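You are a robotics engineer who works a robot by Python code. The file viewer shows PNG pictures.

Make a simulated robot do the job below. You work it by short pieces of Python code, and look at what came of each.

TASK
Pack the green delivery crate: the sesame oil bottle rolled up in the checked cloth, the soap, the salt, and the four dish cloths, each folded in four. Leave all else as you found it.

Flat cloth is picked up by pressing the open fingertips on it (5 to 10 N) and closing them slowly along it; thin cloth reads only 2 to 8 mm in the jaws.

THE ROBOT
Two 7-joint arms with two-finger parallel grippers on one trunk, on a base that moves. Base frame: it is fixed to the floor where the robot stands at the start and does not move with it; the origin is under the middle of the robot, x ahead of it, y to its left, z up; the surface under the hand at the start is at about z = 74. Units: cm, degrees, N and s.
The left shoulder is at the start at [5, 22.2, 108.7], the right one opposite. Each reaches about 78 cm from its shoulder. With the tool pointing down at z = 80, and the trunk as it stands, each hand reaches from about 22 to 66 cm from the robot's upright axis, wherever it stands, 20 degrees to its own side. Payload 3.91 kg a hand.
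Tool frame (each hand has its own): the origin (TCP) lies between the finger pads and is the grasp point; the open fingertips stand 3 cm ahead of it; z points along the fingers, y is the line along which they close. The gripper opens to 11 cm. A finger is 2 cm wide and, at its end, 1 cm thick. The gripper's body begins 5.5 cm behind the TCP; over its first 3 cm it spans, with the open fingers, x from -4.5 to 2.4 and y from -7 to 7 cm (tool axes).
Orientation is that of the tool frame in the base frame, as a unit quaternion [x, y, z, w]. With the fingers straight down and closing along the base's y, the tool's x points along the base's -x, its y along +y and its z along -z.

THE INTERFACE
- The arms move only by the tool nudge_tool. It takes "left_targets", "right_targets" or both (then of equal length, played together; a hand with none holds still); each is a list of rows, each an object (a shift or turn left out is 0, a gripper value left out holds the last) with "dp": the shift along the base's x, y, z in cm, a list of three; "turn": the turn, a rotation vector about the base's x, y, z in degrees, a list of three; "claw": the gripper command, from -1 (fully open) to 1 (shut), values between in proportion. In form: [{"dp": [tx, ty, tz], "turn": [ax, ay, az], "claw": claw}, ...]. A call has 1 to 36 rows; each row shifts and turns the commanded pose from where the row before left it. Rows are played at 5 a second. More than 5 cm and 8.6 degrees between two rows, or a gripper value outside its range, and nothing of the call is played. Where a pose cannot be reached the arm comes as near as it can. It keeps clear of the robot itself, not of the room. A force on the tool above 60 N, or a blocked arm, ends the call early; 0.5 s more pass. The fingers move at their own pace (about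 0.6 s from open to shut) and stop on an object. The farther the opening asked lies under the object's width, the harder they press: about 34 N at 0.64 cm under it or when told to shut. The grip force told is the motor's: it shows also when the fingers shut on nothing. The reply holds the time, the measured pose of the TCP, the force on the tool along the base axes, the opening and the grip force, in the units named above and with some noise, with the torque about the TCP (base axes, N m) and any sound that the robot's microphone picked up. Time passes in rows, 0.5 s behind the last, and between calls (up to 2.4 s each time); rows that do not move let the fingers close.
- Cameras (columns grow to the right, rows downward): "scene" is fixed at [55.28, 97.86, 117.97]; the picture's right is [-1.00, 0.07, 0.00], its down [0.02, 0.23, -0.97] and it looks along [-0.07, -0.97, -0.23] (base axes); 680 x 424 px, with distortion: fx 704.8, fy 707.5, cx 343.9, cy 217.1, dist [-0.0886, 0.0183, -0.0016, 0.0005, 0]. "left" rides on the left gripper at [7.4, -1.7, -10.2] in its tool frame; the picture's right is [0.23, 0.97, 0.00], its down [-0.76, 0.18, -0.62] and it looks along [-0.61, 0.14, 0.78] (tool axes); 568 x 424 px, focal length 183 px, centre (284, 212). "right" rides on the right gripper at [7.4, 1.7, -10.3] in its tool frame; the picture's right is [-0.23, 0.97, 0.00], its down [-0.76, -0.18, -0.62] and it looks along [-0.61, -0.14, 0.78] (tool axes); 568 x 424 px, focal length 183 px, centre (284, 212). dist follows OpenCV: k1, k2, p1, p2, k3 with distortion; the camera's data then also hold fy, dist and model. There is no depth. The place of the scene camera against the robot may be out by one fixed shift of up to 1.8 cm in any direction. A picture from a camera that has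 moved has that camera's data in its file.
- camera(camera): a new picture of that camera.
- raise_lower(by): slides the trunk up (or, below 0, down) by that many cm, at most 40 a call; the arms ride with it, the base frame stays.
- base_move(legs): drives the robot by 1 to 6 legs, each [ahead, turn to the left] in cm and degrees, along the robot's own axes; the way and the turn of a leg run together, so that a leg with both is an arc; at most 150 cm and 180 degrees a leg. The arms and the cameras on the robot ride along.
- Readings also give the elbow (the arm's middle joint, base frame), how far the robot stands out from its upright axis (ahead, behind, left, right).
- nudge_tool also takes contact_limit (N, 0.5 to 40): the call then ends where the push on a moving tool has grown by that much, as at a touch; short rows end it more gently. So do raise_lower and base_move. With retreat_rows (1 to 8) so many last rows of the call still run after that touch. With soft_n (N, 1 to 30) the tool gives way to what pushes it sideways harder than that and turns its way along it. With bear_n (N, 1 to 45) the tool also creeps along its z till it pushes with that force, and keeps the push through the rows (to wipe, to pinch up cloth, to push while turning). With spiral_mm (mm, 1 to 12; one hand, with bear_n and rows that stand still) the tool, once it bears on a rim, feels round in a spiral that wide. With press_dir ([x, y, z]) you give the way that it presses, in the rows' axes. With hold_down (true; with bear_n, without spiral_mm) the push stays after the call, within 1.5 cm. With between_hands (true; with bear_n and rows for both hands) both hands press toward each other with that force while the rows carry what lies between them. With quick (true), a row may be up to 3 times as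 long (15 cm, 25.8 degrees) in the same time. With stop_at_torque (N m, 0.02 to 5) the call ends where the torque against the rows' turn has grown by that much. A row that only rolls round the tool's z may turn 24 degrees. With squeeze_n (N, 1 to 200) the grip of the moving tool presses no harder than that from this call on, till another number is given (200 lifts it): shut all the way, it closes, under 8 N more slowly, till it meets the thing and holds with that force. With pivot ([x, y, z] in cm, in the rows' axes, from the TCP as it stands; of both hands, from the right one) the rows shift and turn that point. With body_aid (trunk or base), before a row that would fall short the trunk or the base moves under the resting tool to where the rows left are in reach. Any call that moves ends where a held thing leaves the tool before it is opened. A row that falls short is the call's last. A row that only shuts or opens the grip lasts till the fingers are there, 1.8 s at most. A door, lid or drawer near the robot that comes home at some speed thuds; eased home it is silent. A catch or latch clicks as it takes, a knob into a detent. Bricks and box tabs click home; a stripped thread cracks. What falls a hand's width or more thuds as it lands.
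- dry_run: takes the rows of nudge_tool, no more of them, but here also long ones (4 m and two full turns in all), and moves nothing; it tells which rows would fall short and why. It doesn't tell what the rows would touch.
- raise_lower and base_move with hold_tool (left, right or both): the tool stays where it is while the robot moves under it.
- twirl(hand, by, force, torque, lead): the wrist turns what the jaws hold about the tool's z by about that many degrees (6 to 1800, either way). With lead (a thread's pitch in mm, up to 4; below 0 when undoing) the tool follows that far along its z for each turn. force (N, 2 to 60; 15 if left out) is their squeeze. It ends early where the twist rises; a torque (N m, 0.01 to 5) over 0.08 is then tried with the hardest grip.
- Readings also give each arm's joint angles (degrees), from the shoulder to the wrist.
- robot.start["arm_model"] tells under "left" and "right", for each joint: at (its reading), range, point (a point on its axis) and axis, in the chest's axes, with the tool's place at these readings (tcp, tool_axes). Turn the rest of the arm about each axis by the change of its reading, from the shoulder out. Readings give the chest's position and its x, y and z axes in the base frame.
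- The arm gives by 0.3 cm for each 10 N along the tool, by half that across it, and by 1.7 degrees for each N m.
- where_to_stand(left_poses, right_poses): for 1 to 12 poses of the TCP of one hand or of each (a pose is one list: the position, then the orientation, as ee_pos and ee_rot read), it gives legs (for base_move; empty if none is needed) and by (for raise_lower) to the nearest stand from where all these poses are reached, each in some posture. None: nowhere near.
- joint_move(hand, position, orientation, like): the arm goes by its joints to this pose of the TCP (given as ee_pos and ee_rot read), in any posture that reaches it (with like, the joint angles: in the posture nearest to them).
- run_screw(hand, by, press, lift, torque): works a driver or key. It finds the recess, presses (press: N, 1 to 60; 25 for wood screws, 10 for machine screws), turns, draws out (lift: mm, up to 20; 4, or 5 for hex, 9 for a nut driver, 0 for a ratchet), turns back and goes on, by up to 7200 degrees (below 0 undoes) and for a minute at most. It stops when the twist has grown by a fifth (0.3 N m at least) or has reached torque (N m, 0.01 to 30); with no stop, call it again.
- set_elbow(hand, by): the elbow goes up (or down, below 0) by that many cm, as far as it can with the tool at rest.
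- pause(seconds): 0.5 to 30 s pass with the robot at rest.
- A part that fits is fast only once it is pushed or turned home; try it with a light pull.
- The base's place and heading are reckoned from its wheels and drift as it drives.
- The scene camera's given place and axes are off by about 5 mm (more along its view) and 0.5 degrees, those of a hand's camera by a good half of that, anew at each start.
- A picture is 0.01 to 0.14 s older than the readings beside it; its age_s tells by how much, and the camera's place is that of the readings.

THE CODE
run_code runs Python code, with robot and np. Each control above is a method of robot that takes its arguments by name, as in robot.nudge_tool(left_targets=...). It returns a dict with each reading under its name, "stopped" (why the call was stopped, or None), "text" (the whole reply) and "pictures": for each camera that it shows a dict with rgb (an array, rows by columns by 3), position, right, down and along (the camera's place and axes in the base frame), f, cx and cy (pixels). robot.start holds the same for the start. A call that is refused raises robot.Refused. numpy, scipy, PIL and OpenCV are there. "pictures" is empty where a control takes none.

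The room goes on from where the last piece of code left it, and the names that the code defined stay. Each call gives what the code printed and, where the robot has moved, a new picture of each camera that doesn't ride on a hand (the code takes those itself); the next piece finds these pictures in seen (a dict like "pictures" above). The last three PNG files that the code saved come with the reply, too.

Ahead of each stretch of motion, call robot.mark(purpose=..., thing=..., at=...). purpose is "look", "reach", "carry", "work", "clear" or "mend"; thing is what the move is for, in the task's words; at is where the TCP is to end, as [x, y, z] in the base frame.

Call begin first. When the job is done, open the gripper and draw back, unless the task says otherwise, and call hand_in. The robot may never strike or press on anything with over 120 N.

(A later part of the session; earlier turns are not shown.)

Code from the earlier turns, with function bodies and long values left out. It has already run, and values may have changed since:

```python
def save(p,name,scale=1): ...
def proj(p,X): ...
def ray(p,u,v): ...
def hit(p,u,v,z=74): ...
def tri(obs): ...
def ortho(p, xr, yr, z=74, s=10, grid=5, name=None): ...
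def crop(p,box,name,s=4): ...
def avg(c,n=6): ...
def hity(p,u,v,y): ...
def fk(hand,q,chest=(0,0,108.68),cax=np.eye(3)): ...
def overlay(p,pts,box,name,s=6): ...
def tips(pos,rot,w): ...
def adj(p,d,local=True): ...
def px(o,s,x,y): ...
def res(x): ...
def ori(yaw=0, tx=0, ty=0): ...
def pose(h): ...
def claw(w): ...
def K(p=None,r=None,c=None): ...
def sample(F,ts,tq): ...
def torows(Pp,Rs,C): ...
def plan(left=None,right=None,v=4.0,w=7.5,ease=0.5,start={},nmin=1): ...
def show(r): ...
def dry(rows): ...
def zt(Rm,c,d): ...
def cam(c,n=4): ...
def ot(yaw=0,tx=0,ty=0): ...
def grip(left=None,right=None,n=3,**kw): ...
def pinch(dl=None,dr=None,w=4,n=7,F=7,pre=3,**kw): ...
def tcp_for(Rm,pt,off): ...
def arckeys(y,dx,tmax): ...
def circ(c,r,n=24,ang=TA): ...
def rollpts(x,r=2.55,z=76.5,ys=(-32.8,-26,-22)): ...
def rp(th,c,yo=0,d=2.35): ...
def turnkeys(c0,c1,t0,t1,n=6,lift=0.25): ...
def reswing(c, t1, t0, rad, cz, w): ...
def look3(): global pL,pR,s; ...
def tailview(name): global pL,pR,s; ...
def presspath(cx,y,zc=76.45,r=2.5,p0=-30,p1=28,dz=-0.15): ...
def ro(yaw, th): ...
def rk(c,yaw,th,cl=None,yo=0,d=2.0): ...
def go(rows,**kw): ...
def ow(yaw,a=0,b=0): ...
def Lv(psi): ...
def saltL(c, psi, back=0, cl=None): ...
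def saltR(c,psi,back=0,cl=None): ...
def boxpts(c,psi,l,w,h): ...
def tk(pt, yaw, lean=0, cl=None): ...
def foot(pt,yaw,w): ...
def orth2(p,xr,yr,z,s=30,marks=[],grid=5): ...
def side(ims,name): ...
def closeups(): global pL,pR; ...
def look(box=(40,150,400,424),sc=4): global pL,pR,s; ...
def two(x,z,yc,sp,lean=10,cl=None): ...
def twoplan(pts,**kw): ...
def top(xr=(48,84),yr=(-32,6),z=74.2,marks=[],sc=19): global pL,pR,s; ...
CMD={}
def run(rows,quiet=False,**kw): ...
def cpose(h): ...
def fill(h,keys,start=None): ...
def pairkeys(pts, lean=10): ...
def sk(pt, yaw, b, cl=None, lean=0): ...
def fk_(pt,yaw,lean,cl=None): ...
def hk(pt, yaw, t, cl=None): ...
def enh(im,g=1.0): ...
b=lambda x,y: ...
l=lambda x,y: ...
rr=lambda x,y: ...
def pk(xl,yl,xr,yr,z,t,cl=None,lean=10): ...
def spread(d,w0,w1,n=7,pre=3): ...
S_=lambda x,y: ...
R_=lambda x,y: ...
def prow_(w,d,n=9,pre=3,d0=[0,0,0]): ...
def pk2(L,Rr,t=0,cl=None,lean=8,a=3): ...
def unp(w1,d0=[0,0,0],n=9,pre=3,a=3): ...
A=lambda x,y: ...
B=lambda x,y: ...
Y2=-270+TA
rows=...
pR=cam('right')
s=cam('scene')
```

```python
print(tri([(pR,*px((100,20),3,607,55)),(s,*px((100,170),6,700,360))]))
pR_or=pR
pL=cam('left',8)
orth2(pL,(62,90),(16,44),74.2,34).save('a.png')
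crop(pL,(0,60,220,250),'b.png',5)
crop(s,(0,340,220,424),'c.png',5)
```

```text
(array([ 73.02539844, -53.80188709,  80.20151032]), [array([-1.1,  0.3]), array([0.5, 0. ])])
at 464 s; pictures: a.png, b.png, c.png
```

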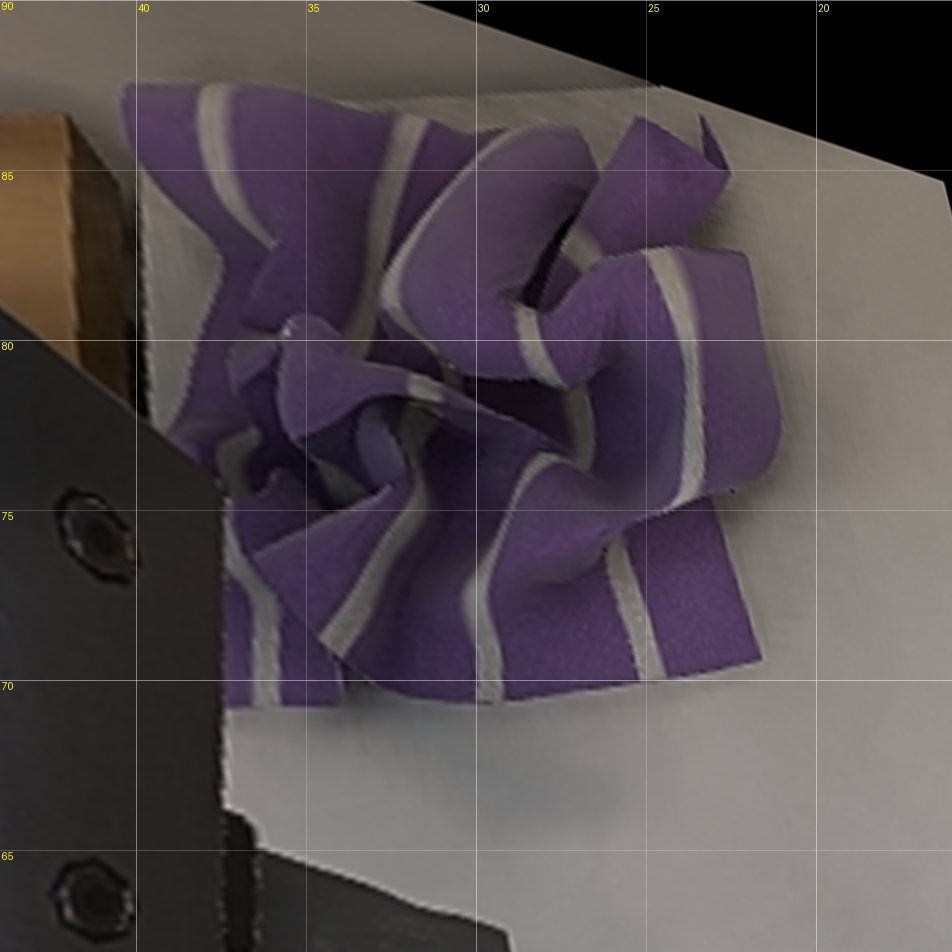

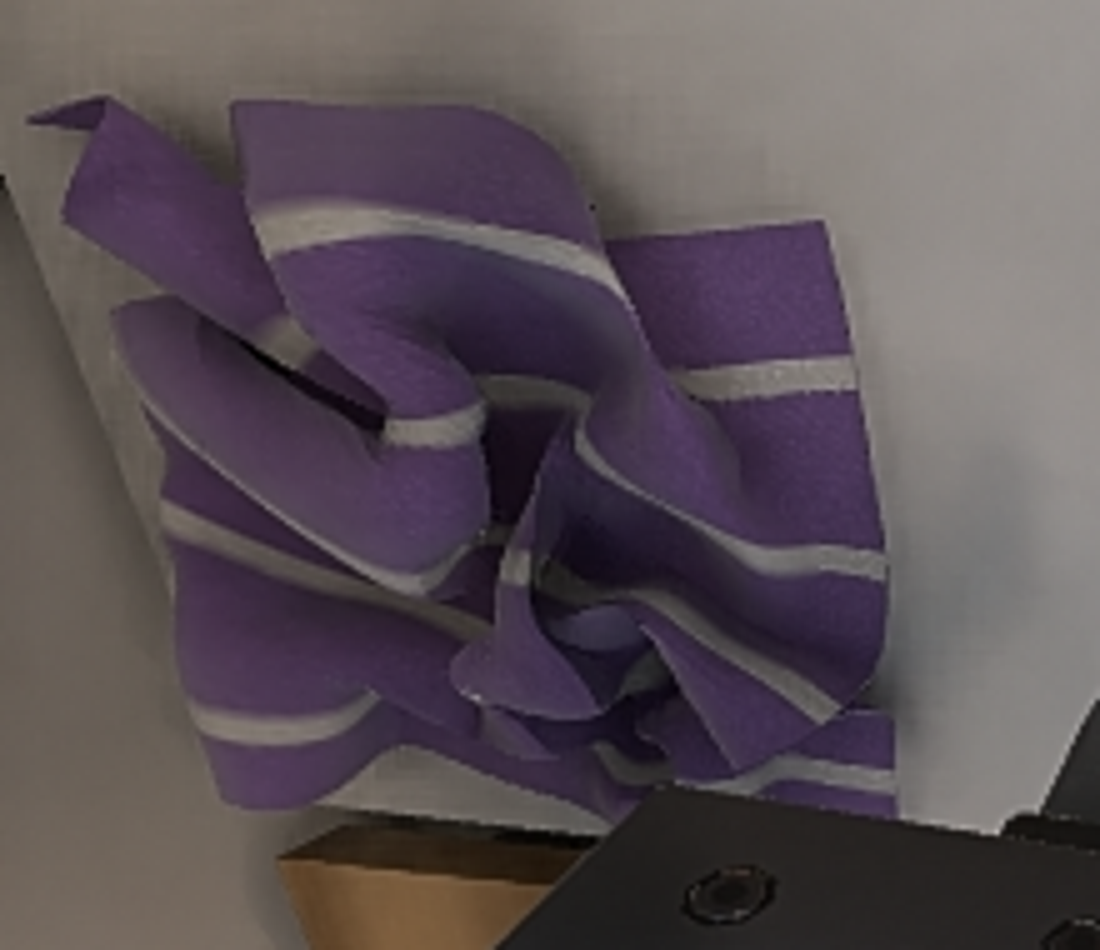

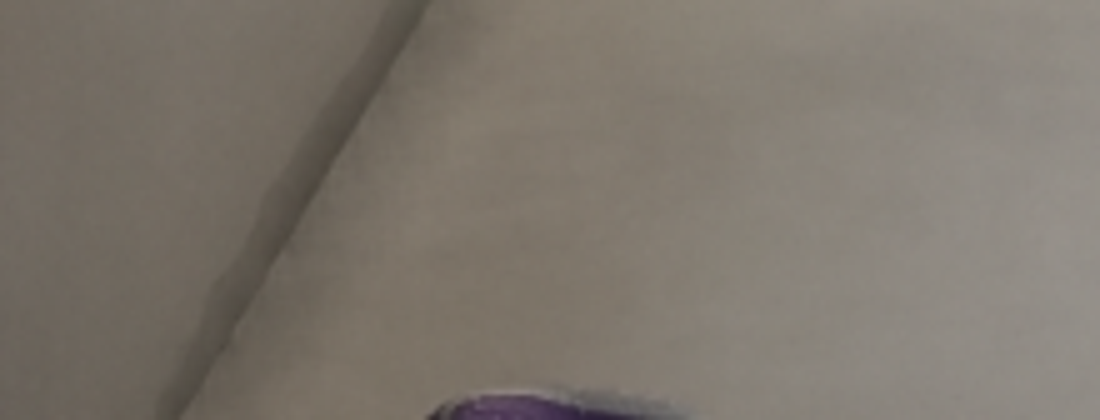

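```python
for yaw in (-73,-60,-85):
  for lean in (10,15,20,25):
    rows=plan(right=[tk([66,-25,92],-190,0),tk([66,5,88],-110,10),tk([71,20,80],yaw,lean),tk([72.5,22.8,74.2],yaw,lean)],v=4.5,w=8)
    print(yaw,lean,end=' ')
    d=dry(rows)
```

```text
-73 10 33 rows: right hand would fall short: row 31, 32, 33 (row 31: joint 2 at its end (1 is at the shoulder); short by 0.8 cm and 0.0 degrees; no clear posture reaches the last pose from here; it does with the base 10.0 cm ahead and 0.0 to the left; it does with the tool turned by [26.0, -14.0, -4.0] degrees about the base axes; with body_aid the robot looks for a place from which the rows are in reach)
-73 15 33 rows: right hand would fall short: row 32, 33 (row 32: joint 2 at its end (1 is at the shoulder); short by 2.6 cm and 0.0 degrees; no clear posture reaches the last pose from here; it does with the base 10.0 cm ahead and 0.0 to the left; it does with the tool turned by [26.0, -13.0, -6.0] degrees about the base axes; with body_aid the robot looks for a place from which the rows are in reach)
-73 20 33 rows: right hand would fall short: row 32, 33 (row 32: joint 2 at its end (1 is at the shoulder); short by 0.8 cm and 0.0 degrees; no clear posture reaches the last pose from here; it does with the base 10.0 cm ahead and 0.0 to the left; it does with the tool turned by [26.0, -13.0, -7.0] degrees about the base axes; with body_aid the robot looks for a place from which the rows are in reach)
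-73 25 33 rows: right hand would fall short: row 33 (row 33: joint 2 at its end (1 is at the shoulder); short by 1.3 cm and 0.0 degrees; the last pose is in reach with the trunk moved by -5.0 cm; with body_aid the robot looks for a place from which the rows are in reach)
-60 10 35 rows: right hand would fall short: row 33, 34, 35 (row 33: joint 2 at its end (1 is at the shoulder); short by 1.7 cm and 0.0 degrees; no clear posture reaches the last pose from here; it does with the base 20.0 cm ahead and 0.0 to the left; it does with the tool turned by [15.0, -26.0, -5.0] degrees about the base axes; with body_aid the robot looks for a place from which the rows are in reach)
-60 15 35 rows: right hand would fall short: row 33, 34, 35 (row 33: joint 2 at its end (1 is at the shoulder); short by 0.6 cm and 0.0 degrees; no clear posture reaches the last pose from here; it does with the base 10.0 cm ahead and 0.0 to the left; it does with the tool turned by [15.0, -25.0, -8.0] degrees about the base axes; with body_aid the robot looks for a place from which the rows are in reach)
-60 20 35 rows: right hand would fall short: row 34, 35 (row 34: joint 2 at its end (1 is at the shoulder); short by 3.3 cm and 0.0 degrees; no clear posture reaches the last pose from here; it does with the base 10.0 cm ahead and 0.0 to the left; it does with the tool turned by [14.0, -24.0, -10.0] degrees about the base axes; with body_aid the robot looks for a place from which the rows are in reach)
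-60 25 36 rows: right hand would fall short: row 35, 36 (row 35: joint 2 at its end (1 is at the shoulder); short by 2.5 cm and 0.0 degrees; no clear posture reaches the last pose from here; it does with the base 10.0 cm ahead and 0.0 to the left; it does with the tool turned by [14.0, -23.0, -13.0] degrees about the base axes; with body_aid the robot looks for a place from which the rows are in reach)
-85 10 28 rows: right hand would fall short: row 27, 28 (row 27: joint 2 at its end (1 is at the shoulder); short by 3.4 cm and 0.0 degrees; no clear posture reaches the last pose from here; it does with the base 10.0 cm ahead and 0.0 to the left; it does with the tool turned by [23.0, -19.0, -4.0] degrees about the base axes; with body_aid the robot looks for a place from which the rows are in reach)
-85 15 28 rows: right hand would fall short: row 27, 28 (row 27: joint 2 at its end (1 is at the shoulder); short by 1.0 cm and 0.0 degrees; no clear posture reaches the last pose from here; it does with the base 10.0 cm ahead and 0.0 to the left; it does with the tool turned by [23.0, -18.0, -6.0] degrees about the base axes; with body_aid the robot looks for a place from which the rows are in reach)
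-85 20 28 rows: right hand would fall short: row 28 (row 28: joint 2 at its end (1 is at the shoulder); short by 0.9 cm and 0.0 degrees; the last pose is in reach with the trunk moved by -5.0 cm; with body_aid the robot looks for a place from which the rows are in reach)
-85 25 30 rows: every row is in reach
at 464 s; pictures: scene
```

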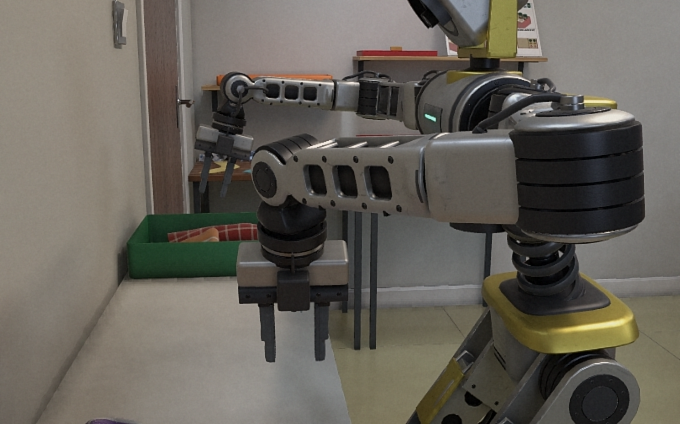

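```python
robot.mark(purpose="reach",thing="near corners of the purple dish cloth",at=[71.8,21.5,81])
kr=[tk([68,-28,91],-205,0,claw(3)),tk([66,-5,88],-140,10,claw(2)),tk([69,14,83],-98,20,claw(1)),tk([71.6,22,78.5],-88,25,claw(1))]
kl=[tk([58,27,85],90,14,claw(4.2)),tk([63,33,84.5],90,14,claw(4.2)),tk([68.5,37.5,82],90,14,claw(4.1)),tk([70.5,38.8,79],90,14,claw(4))]
rows=plan(left=kl,right=kr,v=4.5,w=8)
r=go(rows)
top((60,88),(14,44),74.2,sc=22)
closeups_=side([crop(pL,(134,40,434,240),'x.png',3),crop(pR,(134,40,434,240),'x.png',3)],'b.png')
```

```text
26 rows: every row is in reach
t 469.8 stopped=None
 l p[70.5, 39.49, 82.12] z[-0.   -0.24 -0.97] x[-0.   -0.97  0.24] F[0.4, -1.5, -0.1] w3.92 g0 q[90, 69, -106, 84, -74, 71, -79] el[43.3, 49.5, 108.4]
 r p[71.66, 20.76, 81.61] z[-0.02  0.42 -0.91] x[-0.04  0.91  0.42] F[-0.9, -1.3, 0.4] w1.04 g0 q[75, -14, -87, 50, -94, 64, -30] el[58.3, -12.5, 101.4]
 base [26.02, 0.06, 0.2] chest [25.9, 0.17, 108.88] 
 left joints allow a turn about the tool's z of: [90.0, -250.0] | right joints allow a turn about the tool's z of: [200.0, -140.0]
at 470 s; pictures: scene, c.png, x.png, b.png
```

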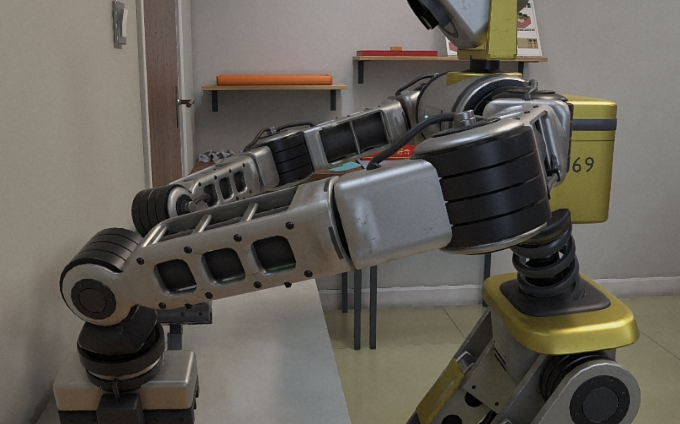

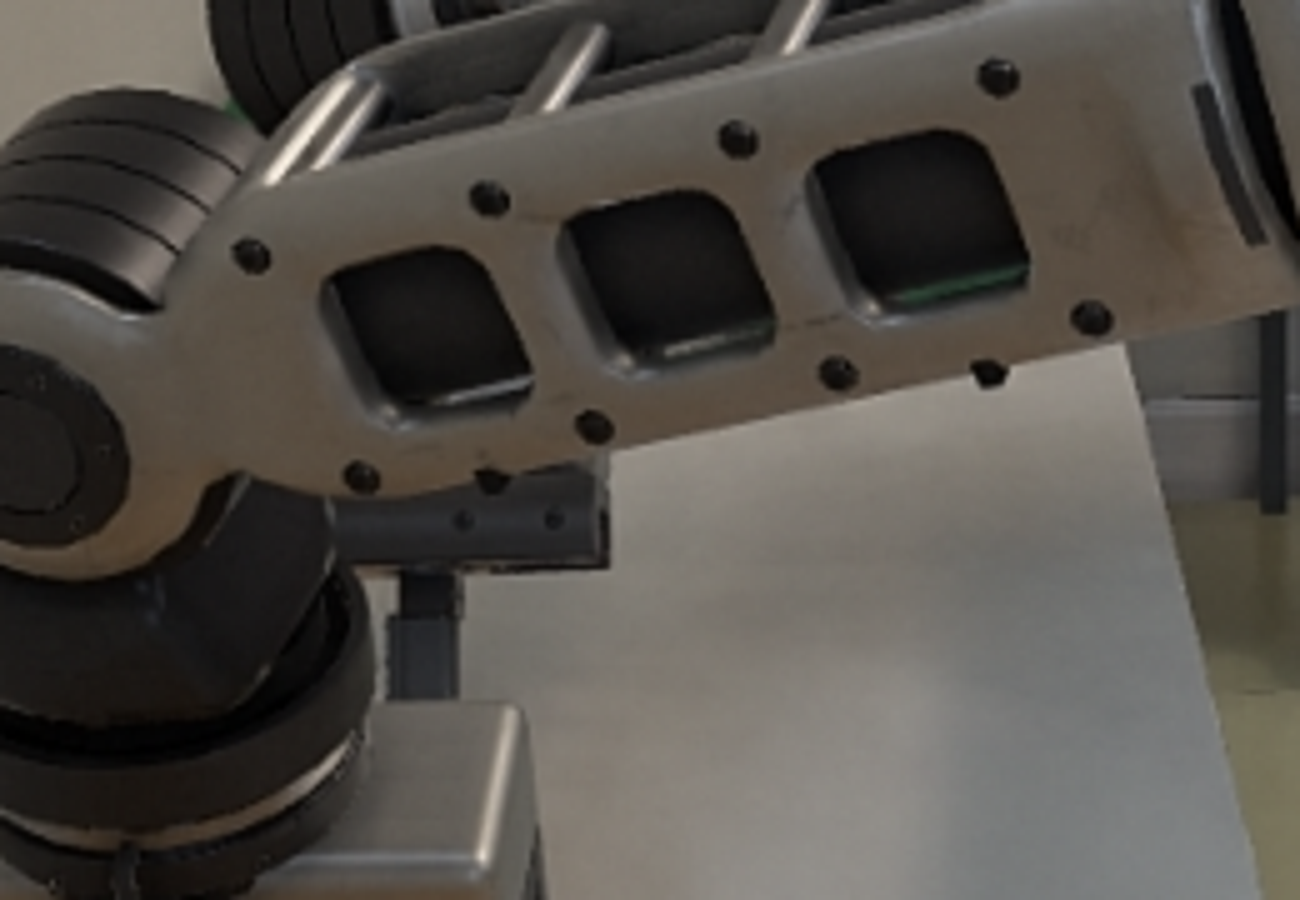

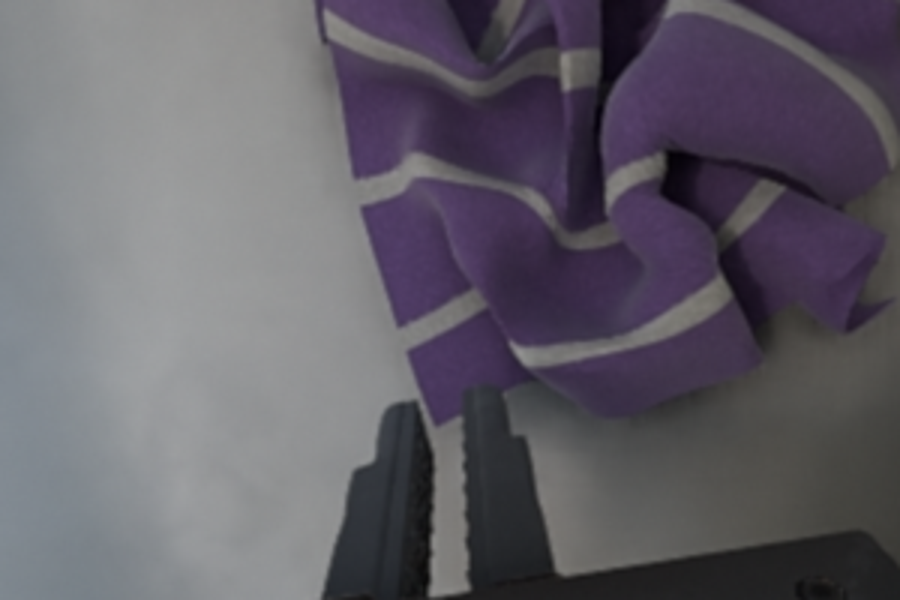

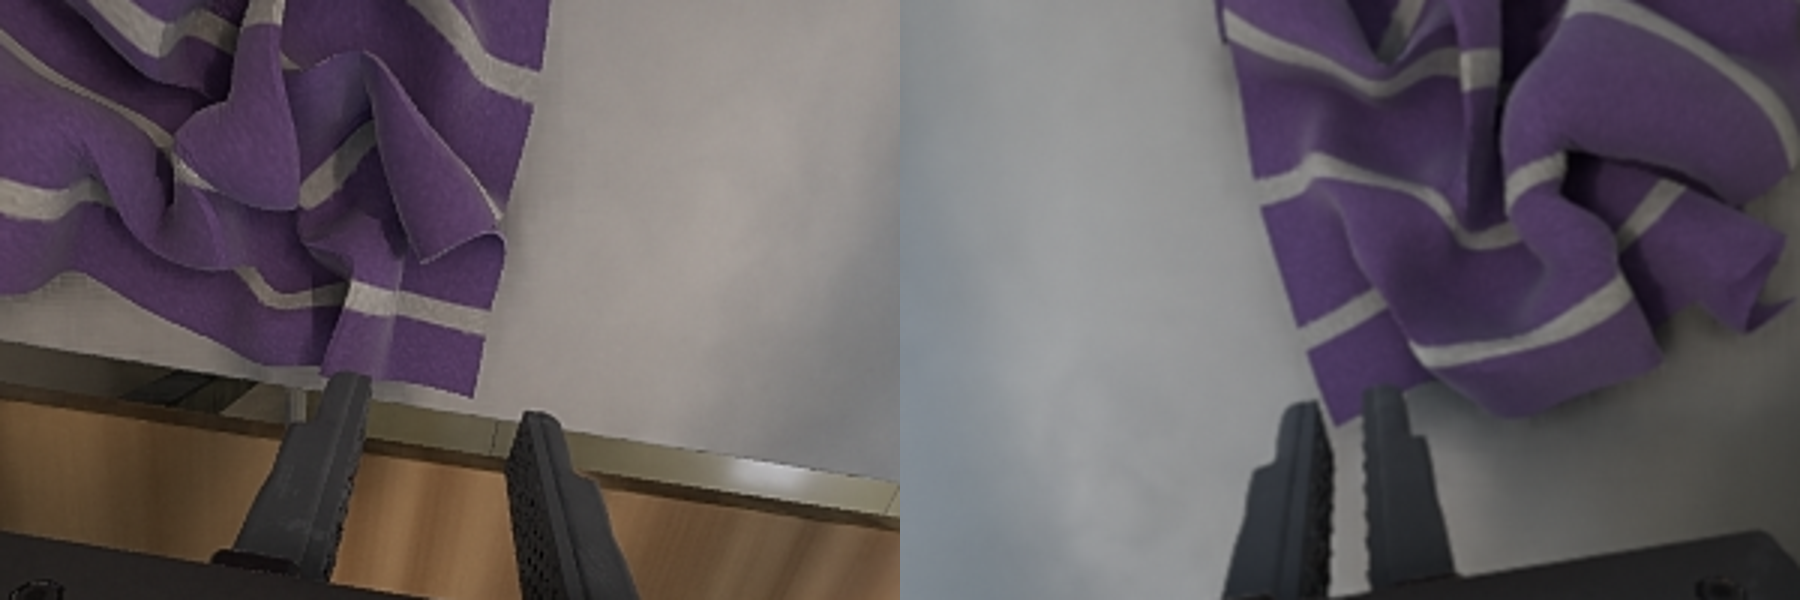

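```python
print('L corner',hit(pL,*px((134,40),3,475,398),74.2),'hump',tri([(pL,*px((134,40),3,320,372))]) if 0 else hit(pL,*px((134,40),3,320,372),75.2))
print('R corner',hit(pR,*px((134,40),3,437,426),74.2))
side([orth2(pL,(64,80),(31,43),74.2,55,foot([71.6,38.0,74],90,3.6)),orth2(pR,(64,80),(17,29),74.2,55,foot([72.2,24,74],-88,1))],'a.png')
```

```text
L corner [69.27078543 38.86741137 74.2       ] hump [74.57672882 38.87914784 75.2       ]
R corner [70.62378937 21.82865003 74.2       ]
at 470 s; pictures: a.png
```

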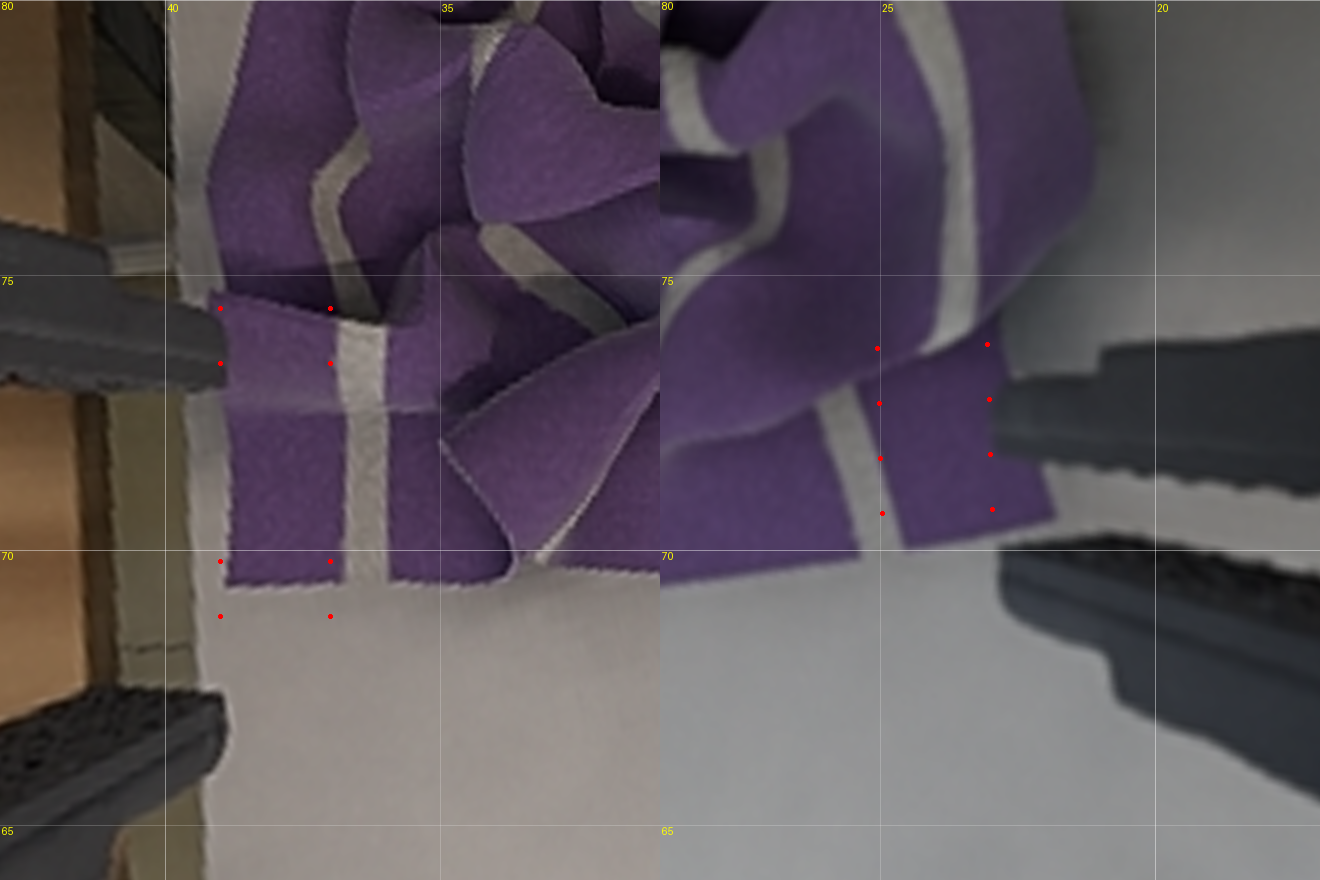

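```python
for c,yaw,lean in [((67.3,18.7),-78,14),((67.3,18.7),-85,12),((66.5,18),-78,12),((68,18),-78,12),((68.5,19),-80,15)]:
    rows=plan(right=[tk([71.7,23.5,74.2],-88,25),tk([c[0]-1,c[1],74.2],-88,25),tk([c[0],c[1],74.0],yaw,lean),tk([c[0]-2,c[1]-0.3,74.0],yaw,lean)],v=2)
    print(c,yaw,lean,end=' '); d=dry(rows)
```

```text
(67.3, 18.7) -78 14 12 rows: every row is in reach
(67.3, 18.7) -85 12 12 rows: every row is in reach
(66.5, 18) -78 12 12 rows: every row is in reach
(68, 18) -78 12 12 rows: every row is in reach
(68.5, 19) -80 15 11 rows: every row is in reach
at 470 s; pictures: scene
```

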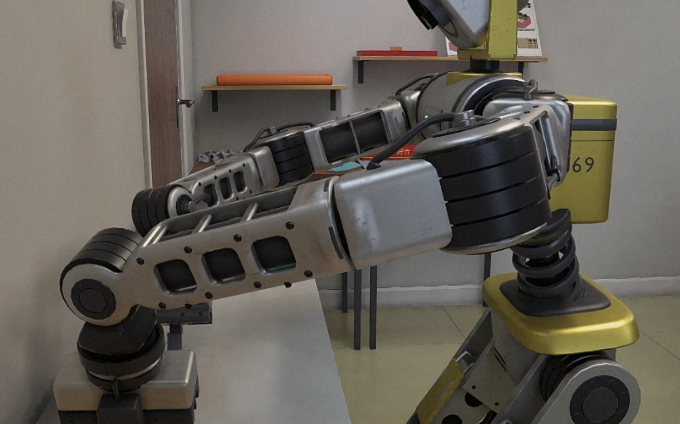

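```python
rows=plan(left=[tk([71.7,38.1,76.8],90,9,claw(4)),tk([71.8,38.05,74.4],90,8,claw(4))],right=[tk([71.5,23.2,76.2],-88,25,claw(0.3)),tk([71.7,23.5,74.4],-88,25,claw(0.3))],v=[1.6,1.0])
r=go(rows)
robot.mark(purpose="work",thing="purple dish cloth: pinch the left corner, draw the right corner free",at=[66.7,18,77.3])
n=9
L=prow_(4,[-1,0,0],n=n)
Rr=[{'claw':claw(0.3)}]*3+[{'dp':[-5/n,-4.2/n,0]}]*n+[{}]
r=run({'left':L,'right':Rr},bear_n=8.5)
for h in('left','right'):
    p,o=pose(h); CMD[h]=(p-[0,0,0.2],o)
pR=cam('right');pL=cam('left')
side([crop(pL,(134,40,434,240),'x.png',3),crop(pR,(134,40,434,240),'x.png',3)],'b.png')
side([orth2(pL,(60,80),(28,43),74.2,40),orth2(pR,(60,80),(13,30),74.2,40)],'a.png')
```

```text
6 rows: every row is in reach
t 471.6 stopped=None
 l p[71.76, 38.48, 77.54] z[ 0.   -0.14 -0.99] x[-0.   -0.99  0.14] F[0.6, -1.1, 0.7] w3.92 g0 q[88, 62, -111, 82, -80, 64, -74] el[46.0, 48.0, 107.5]
 r p[71.75, 22.15, 77.56] z[-0.02  0.43 -0.9 ] x[-0.03  0.9   0.43] F[-0.8, -0.1, 0.1] w0.40 g0 q[70, -20, -88, 40, -94, 60, -36] el[56.7, -9.9, 99.7]
 base [26.02, 0.07, 0.2] chest [25.9, 0.18, 108.84] 
 left joints allow a turn about the tool's z of: [90.0, -250.0] | right joints allow a turn about the tool's z of: [210.0, -130.0]
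t 474.5 stopped=None
 l p[71.01, 38.38, 77.24] z[ 0.01 -0.14 -0.99] x[ 0.   -0.99  0.14] F[2.6, 0.6, 8.9] w0.25 g34 q[87, 64, -111, 84, -81, 64, -73] el[45.5, 48.3, 107.4]
 r p[66.79, 18.76, 77.24] z[-0.01  0.44 -0.9 ] x[-0.04  0.9   0.44] F[1.7, 2.7, 15.0] w0.32 g0 q[70, -6, -93, 69, -101, 57, -18] el[58.6, -16.9, 98.6]
 base [26.02, 0.07, 0.2] chest [25.78, 0.11, 108.85] 
 left joints allow a turn about the tool's z of: [100.0, -240.0] | right joints allow a turn about the tool's z of: [210.0, -150.0]
at 475 s; pictures: scene, x.png, b.png, a.png
```

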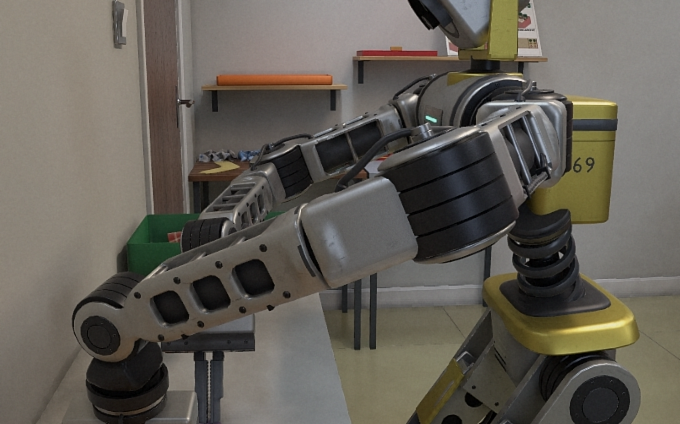

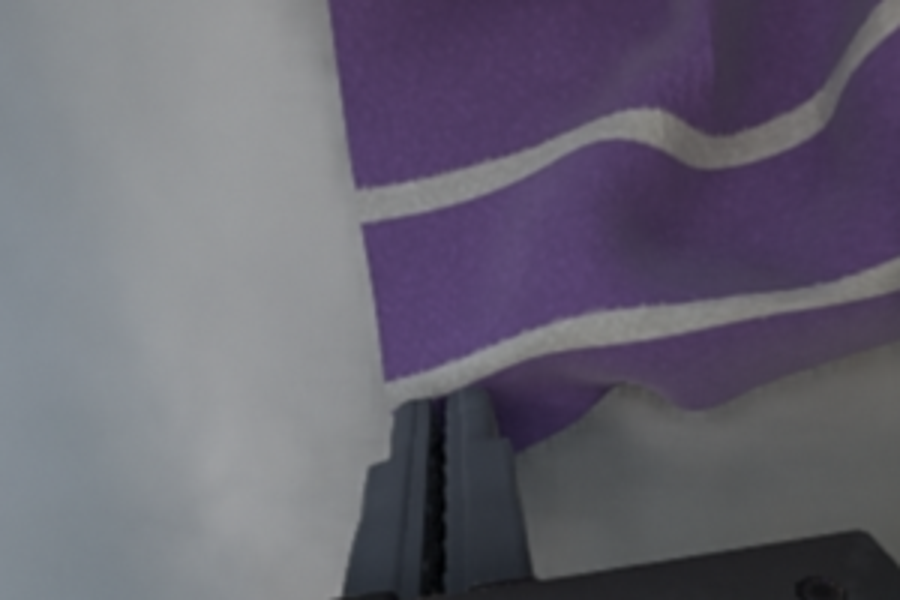

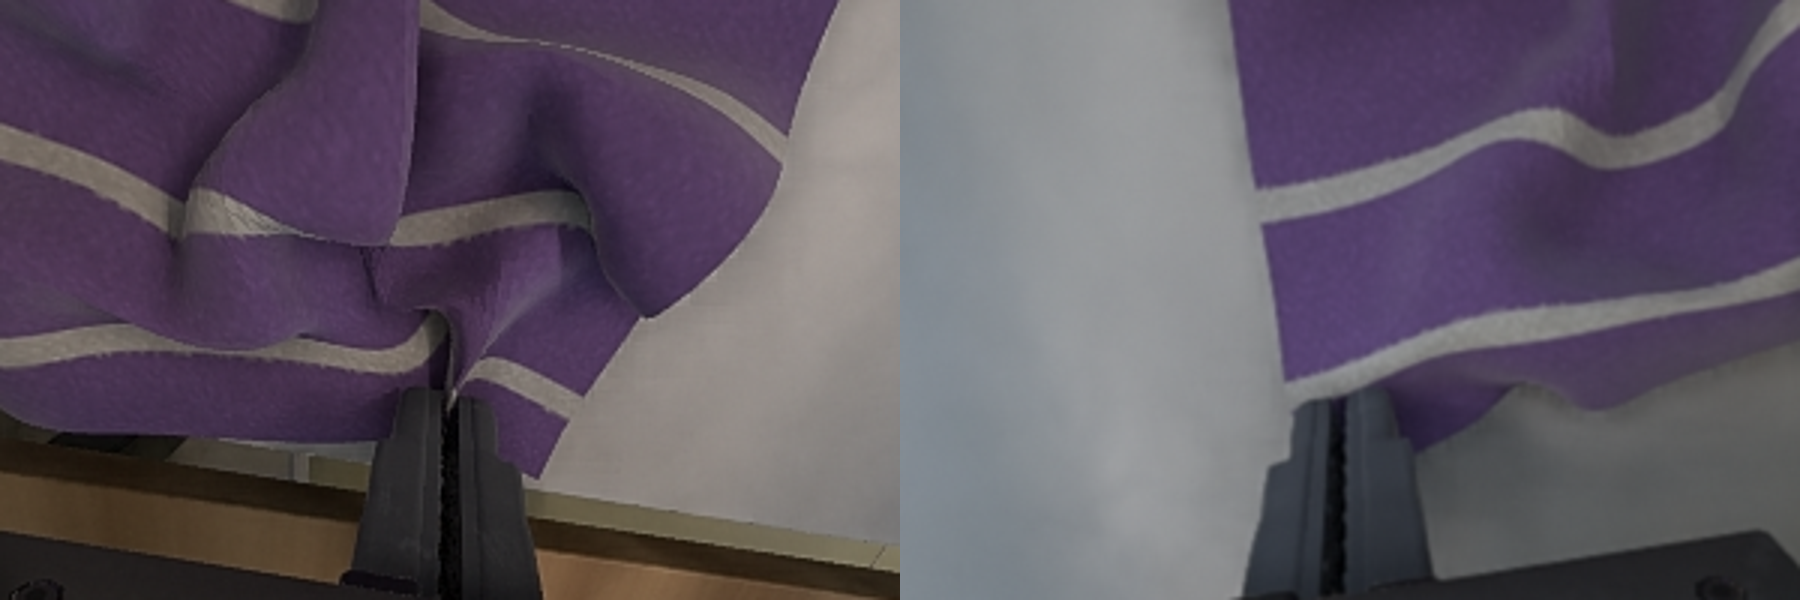

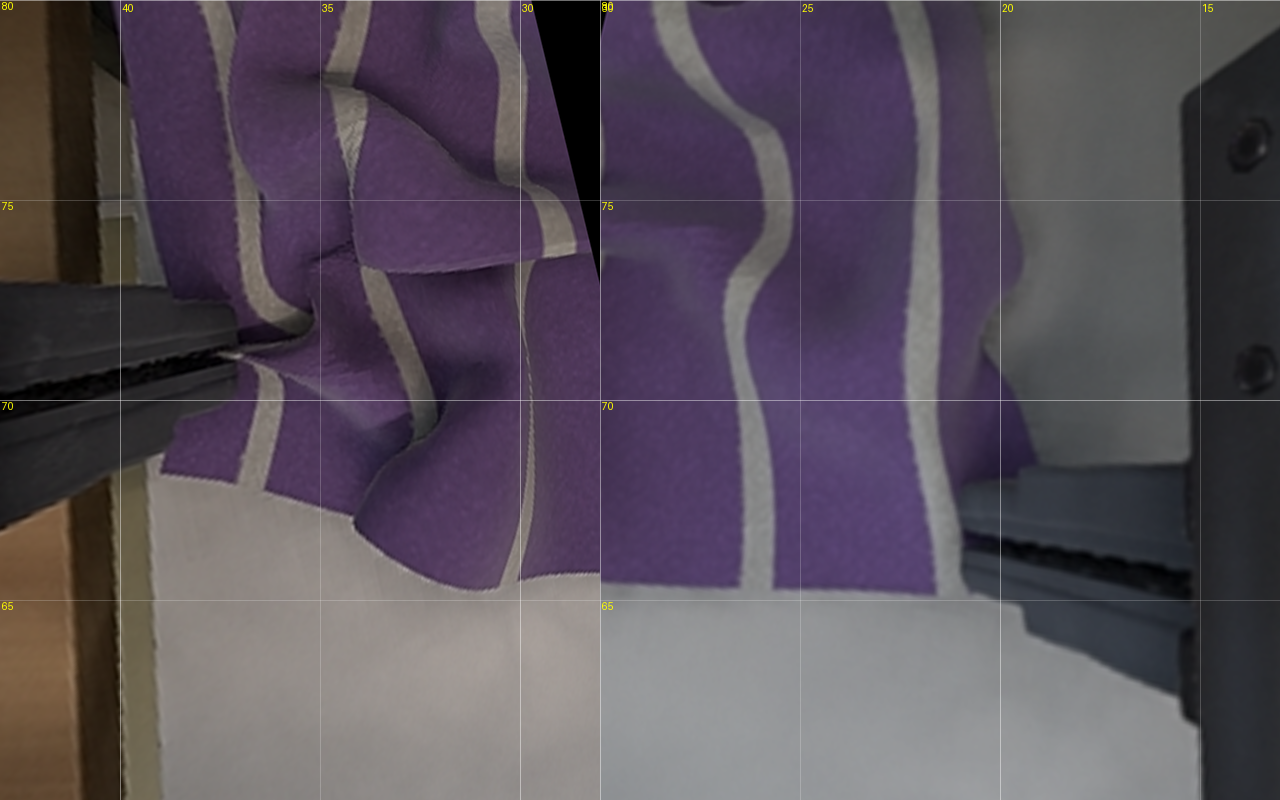

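```python
robot.mark(purpose="reach",thing="right near corner of the purple dish cloth",at=[67.4,19.2,77.3])
for lean in (10,12,14,16):
    rows=plan(right=[tk([66.9,19.9,75.4],-86,23,claw(0.6)),tk([67.2,19.8,76.3],-76,lean,claw(4)),tk([67.4,19.9,74.0],-76,lean,claw(4))],v=1.2,w=5)
    print(lean,end=' '); d=dry(rows)
    if 'every row' in d['text']: break
LR=lean
rows=plan(right=[tk([66.9,19.9,75.4],-86,23,claw(0.6)),tk([67.2,19.8,76.3],-76,lean,claw(4))],v=1.2,w=5)
r=go(rows)
pR=cam('right')
orth2(pR,(60,76),(13,28),74.2,55,foot([67.4,19.9,74],-76,4)).save('a.png')
```

```text
10 8 rows: every row is in reach
6 rows: every row is in reach
t 476.9 stopped=None
 l p[71.03, 38.39, 77.24] z[ 0.01 -0.14 -0.99] x[ 0.   -0.99  0.14] F[2.0, 0.3, 9.5] w0.25 g34 q[87, 64, -111, 84, -81, 64, -73] el[45.5, 48.4, 107.4]
 r p[67.29, 19.05, 78.75] z[-0.05  0.15 -0.99] x[-0.24  0.96  0.15] F[-1.0, -1.7, 1.2] w4.00 g0 q[76, -19, -95, 51, -95, 74, -33] el[57.5, -10.1, 102.0]
 base [26.02, 0.07, 0.2] chest [25.85, 0.13, 108.84] 
 right joints allow a turn about the tool's z of: [200.0, -140.0]
at 477 s; pictures: scene, a.png
```

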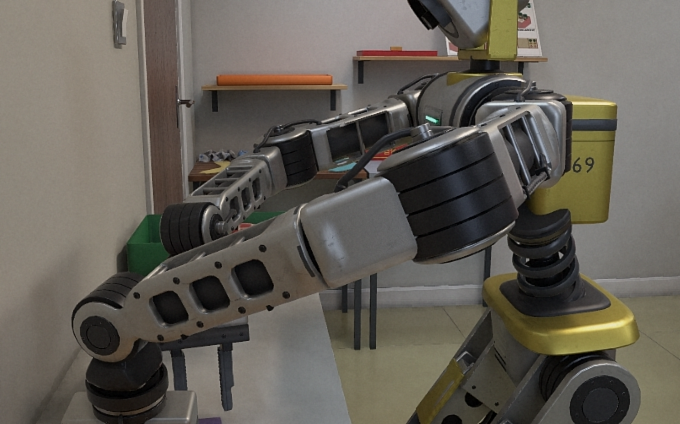

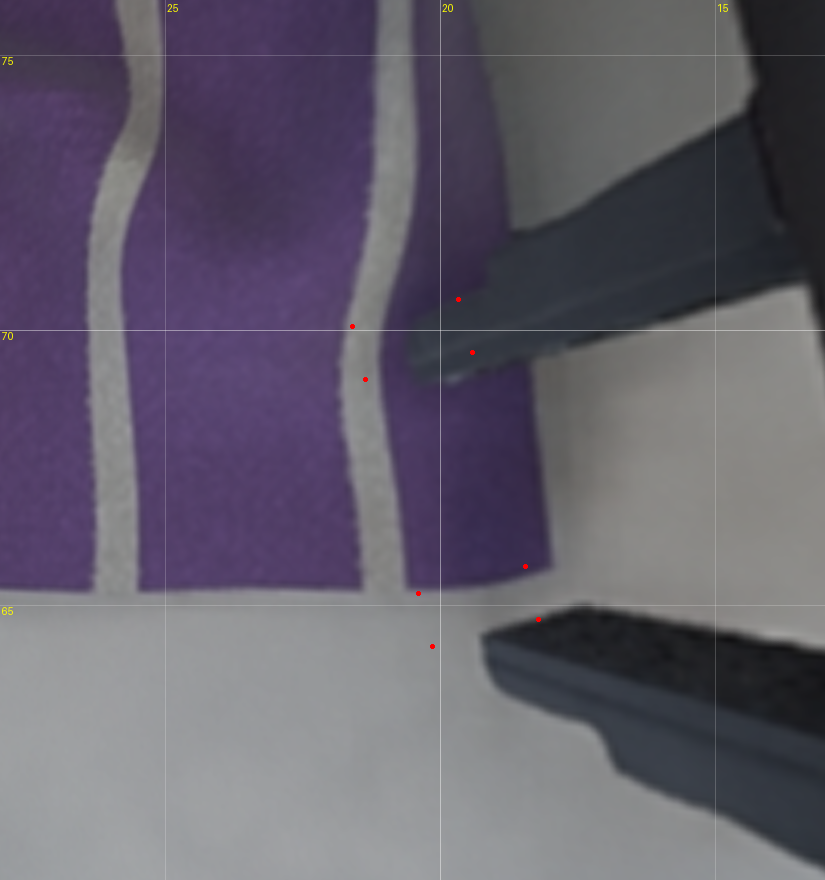

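```python
s=cam('scene',8);pL=cam('left')
print(proj(s,[65.65,17.95,74.2]),proj(pL,[65.65,17.95,74.2]),proj(pR,[65.65,17.95,74.2]))
side([crop(s,(150,370,280,424),'x.png',7),crop(pR,(220,100,360,220),'x.png',6)],'a.png')
```

```text
[219.04465683 417.55836152] [ 601.09378269 -383.23546585] [268.39108592 190.58391984]
at 477 s; pictures: x.png, a.png
```

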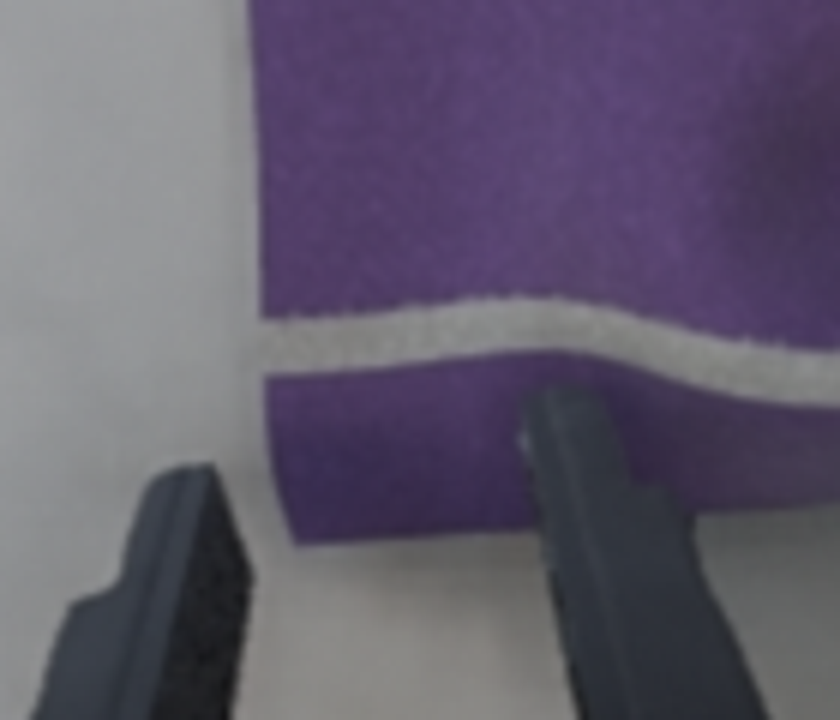

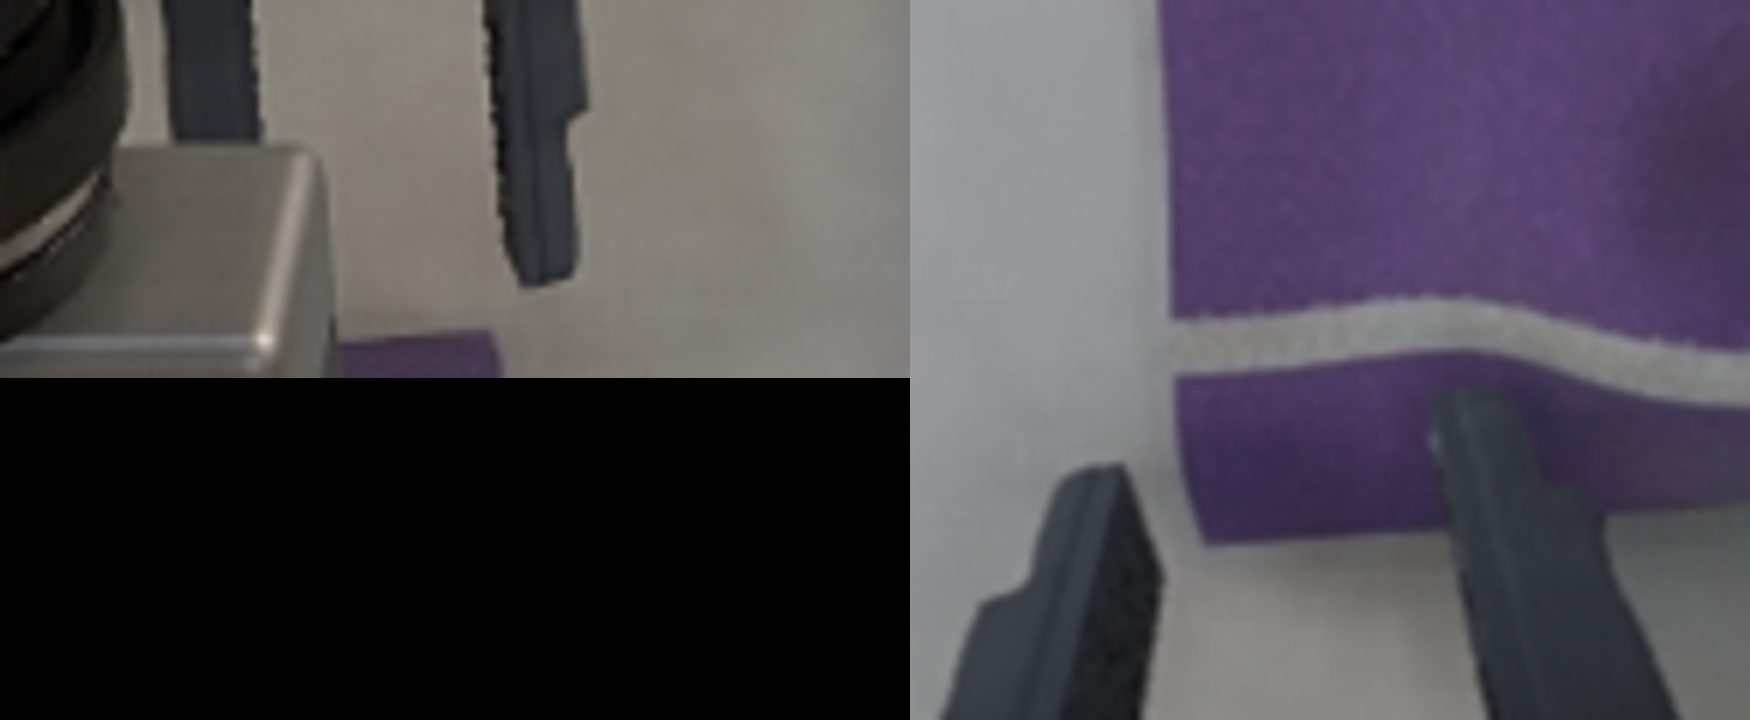

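```python
c=np.array([65.5,17.95,74.35])+2.55*Lv(7)+0.95*Lv(97)
rows=plan(right=[tk(c,-83,10,claw(4))],v=0.8,w=4)
r=go(rows)
robot.mark(purpose="work",thing="pinch up the right corner of the purple dish cloth",at=[67.9,18.7,77.2])
r=run({'right':prow_(4,0.6*Lv(7),n=9)},bear_n=9)
p,o=pose('right'); CMD['right']=(p-[0,0,0.2],o)
pR=cam('right');pL=cam('left')
side([crop(pL,(134,40,434,240),'x.png',3),crop(pR,(134,40,434,240),'x.png',3)],'b.png')
```

```text
3 rows: every row is in reach
t 478.0 stopped=None
 l p[71.03, 38.39, 77.24] z[ 0.01 -0.14 -0.99] x[ 0.   -0.99  0.14] F[1.8, 0.5, 9.9] w0.25 g34 q[87, 64, -111, 84, -81, 64, -73] el[45.5, 48.4, 107.4]
 r p[67.96, 18.65, 77.41] z[-0.02  0.18 -0.98] x[-0.12  0.98  0.18] F[-1.0, -0.8, 0.6] w4.00 g0 q[75, -18, -96, 52, -97, 71, -26] el[57.6, -10.9, 101.3]
 base [26.02, 0.07, 0.2] chest [25.84, 0.13, 108.84] 
 right joints allow a turn about the tool's z of: [200.0, -140.0]
t 485.7 stopped=None
 l p[71.0, 38.38, 77.25] z[ 0.01 -0.14 -0.99] x[ 0.   -0.99  0.14] F[2.3, 0.4, 8.8] w0.25 g34 q[87, 64, -111, 84, -81, 64, -73] el[45.5, 48.3, 107.4]
 r p[68.47, 18.98, 77.26] z[-0.02  0.18 -0.98] x[-0.12  0.98  0.18] F[-2.7, -1.5, 8.9] w0.25 g4 q[74, -19, -96, 49, -96, 71, -28] el[57.3, -10.2, 101.2]
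 base [26.02, 0.07, 0.2] chest [25.79, 0.1, 108.84] 
 right joints allow a turn about the tool's z of: [200.0, -140.0]
at 486 s; pictures: scene, x.png, b.png
```

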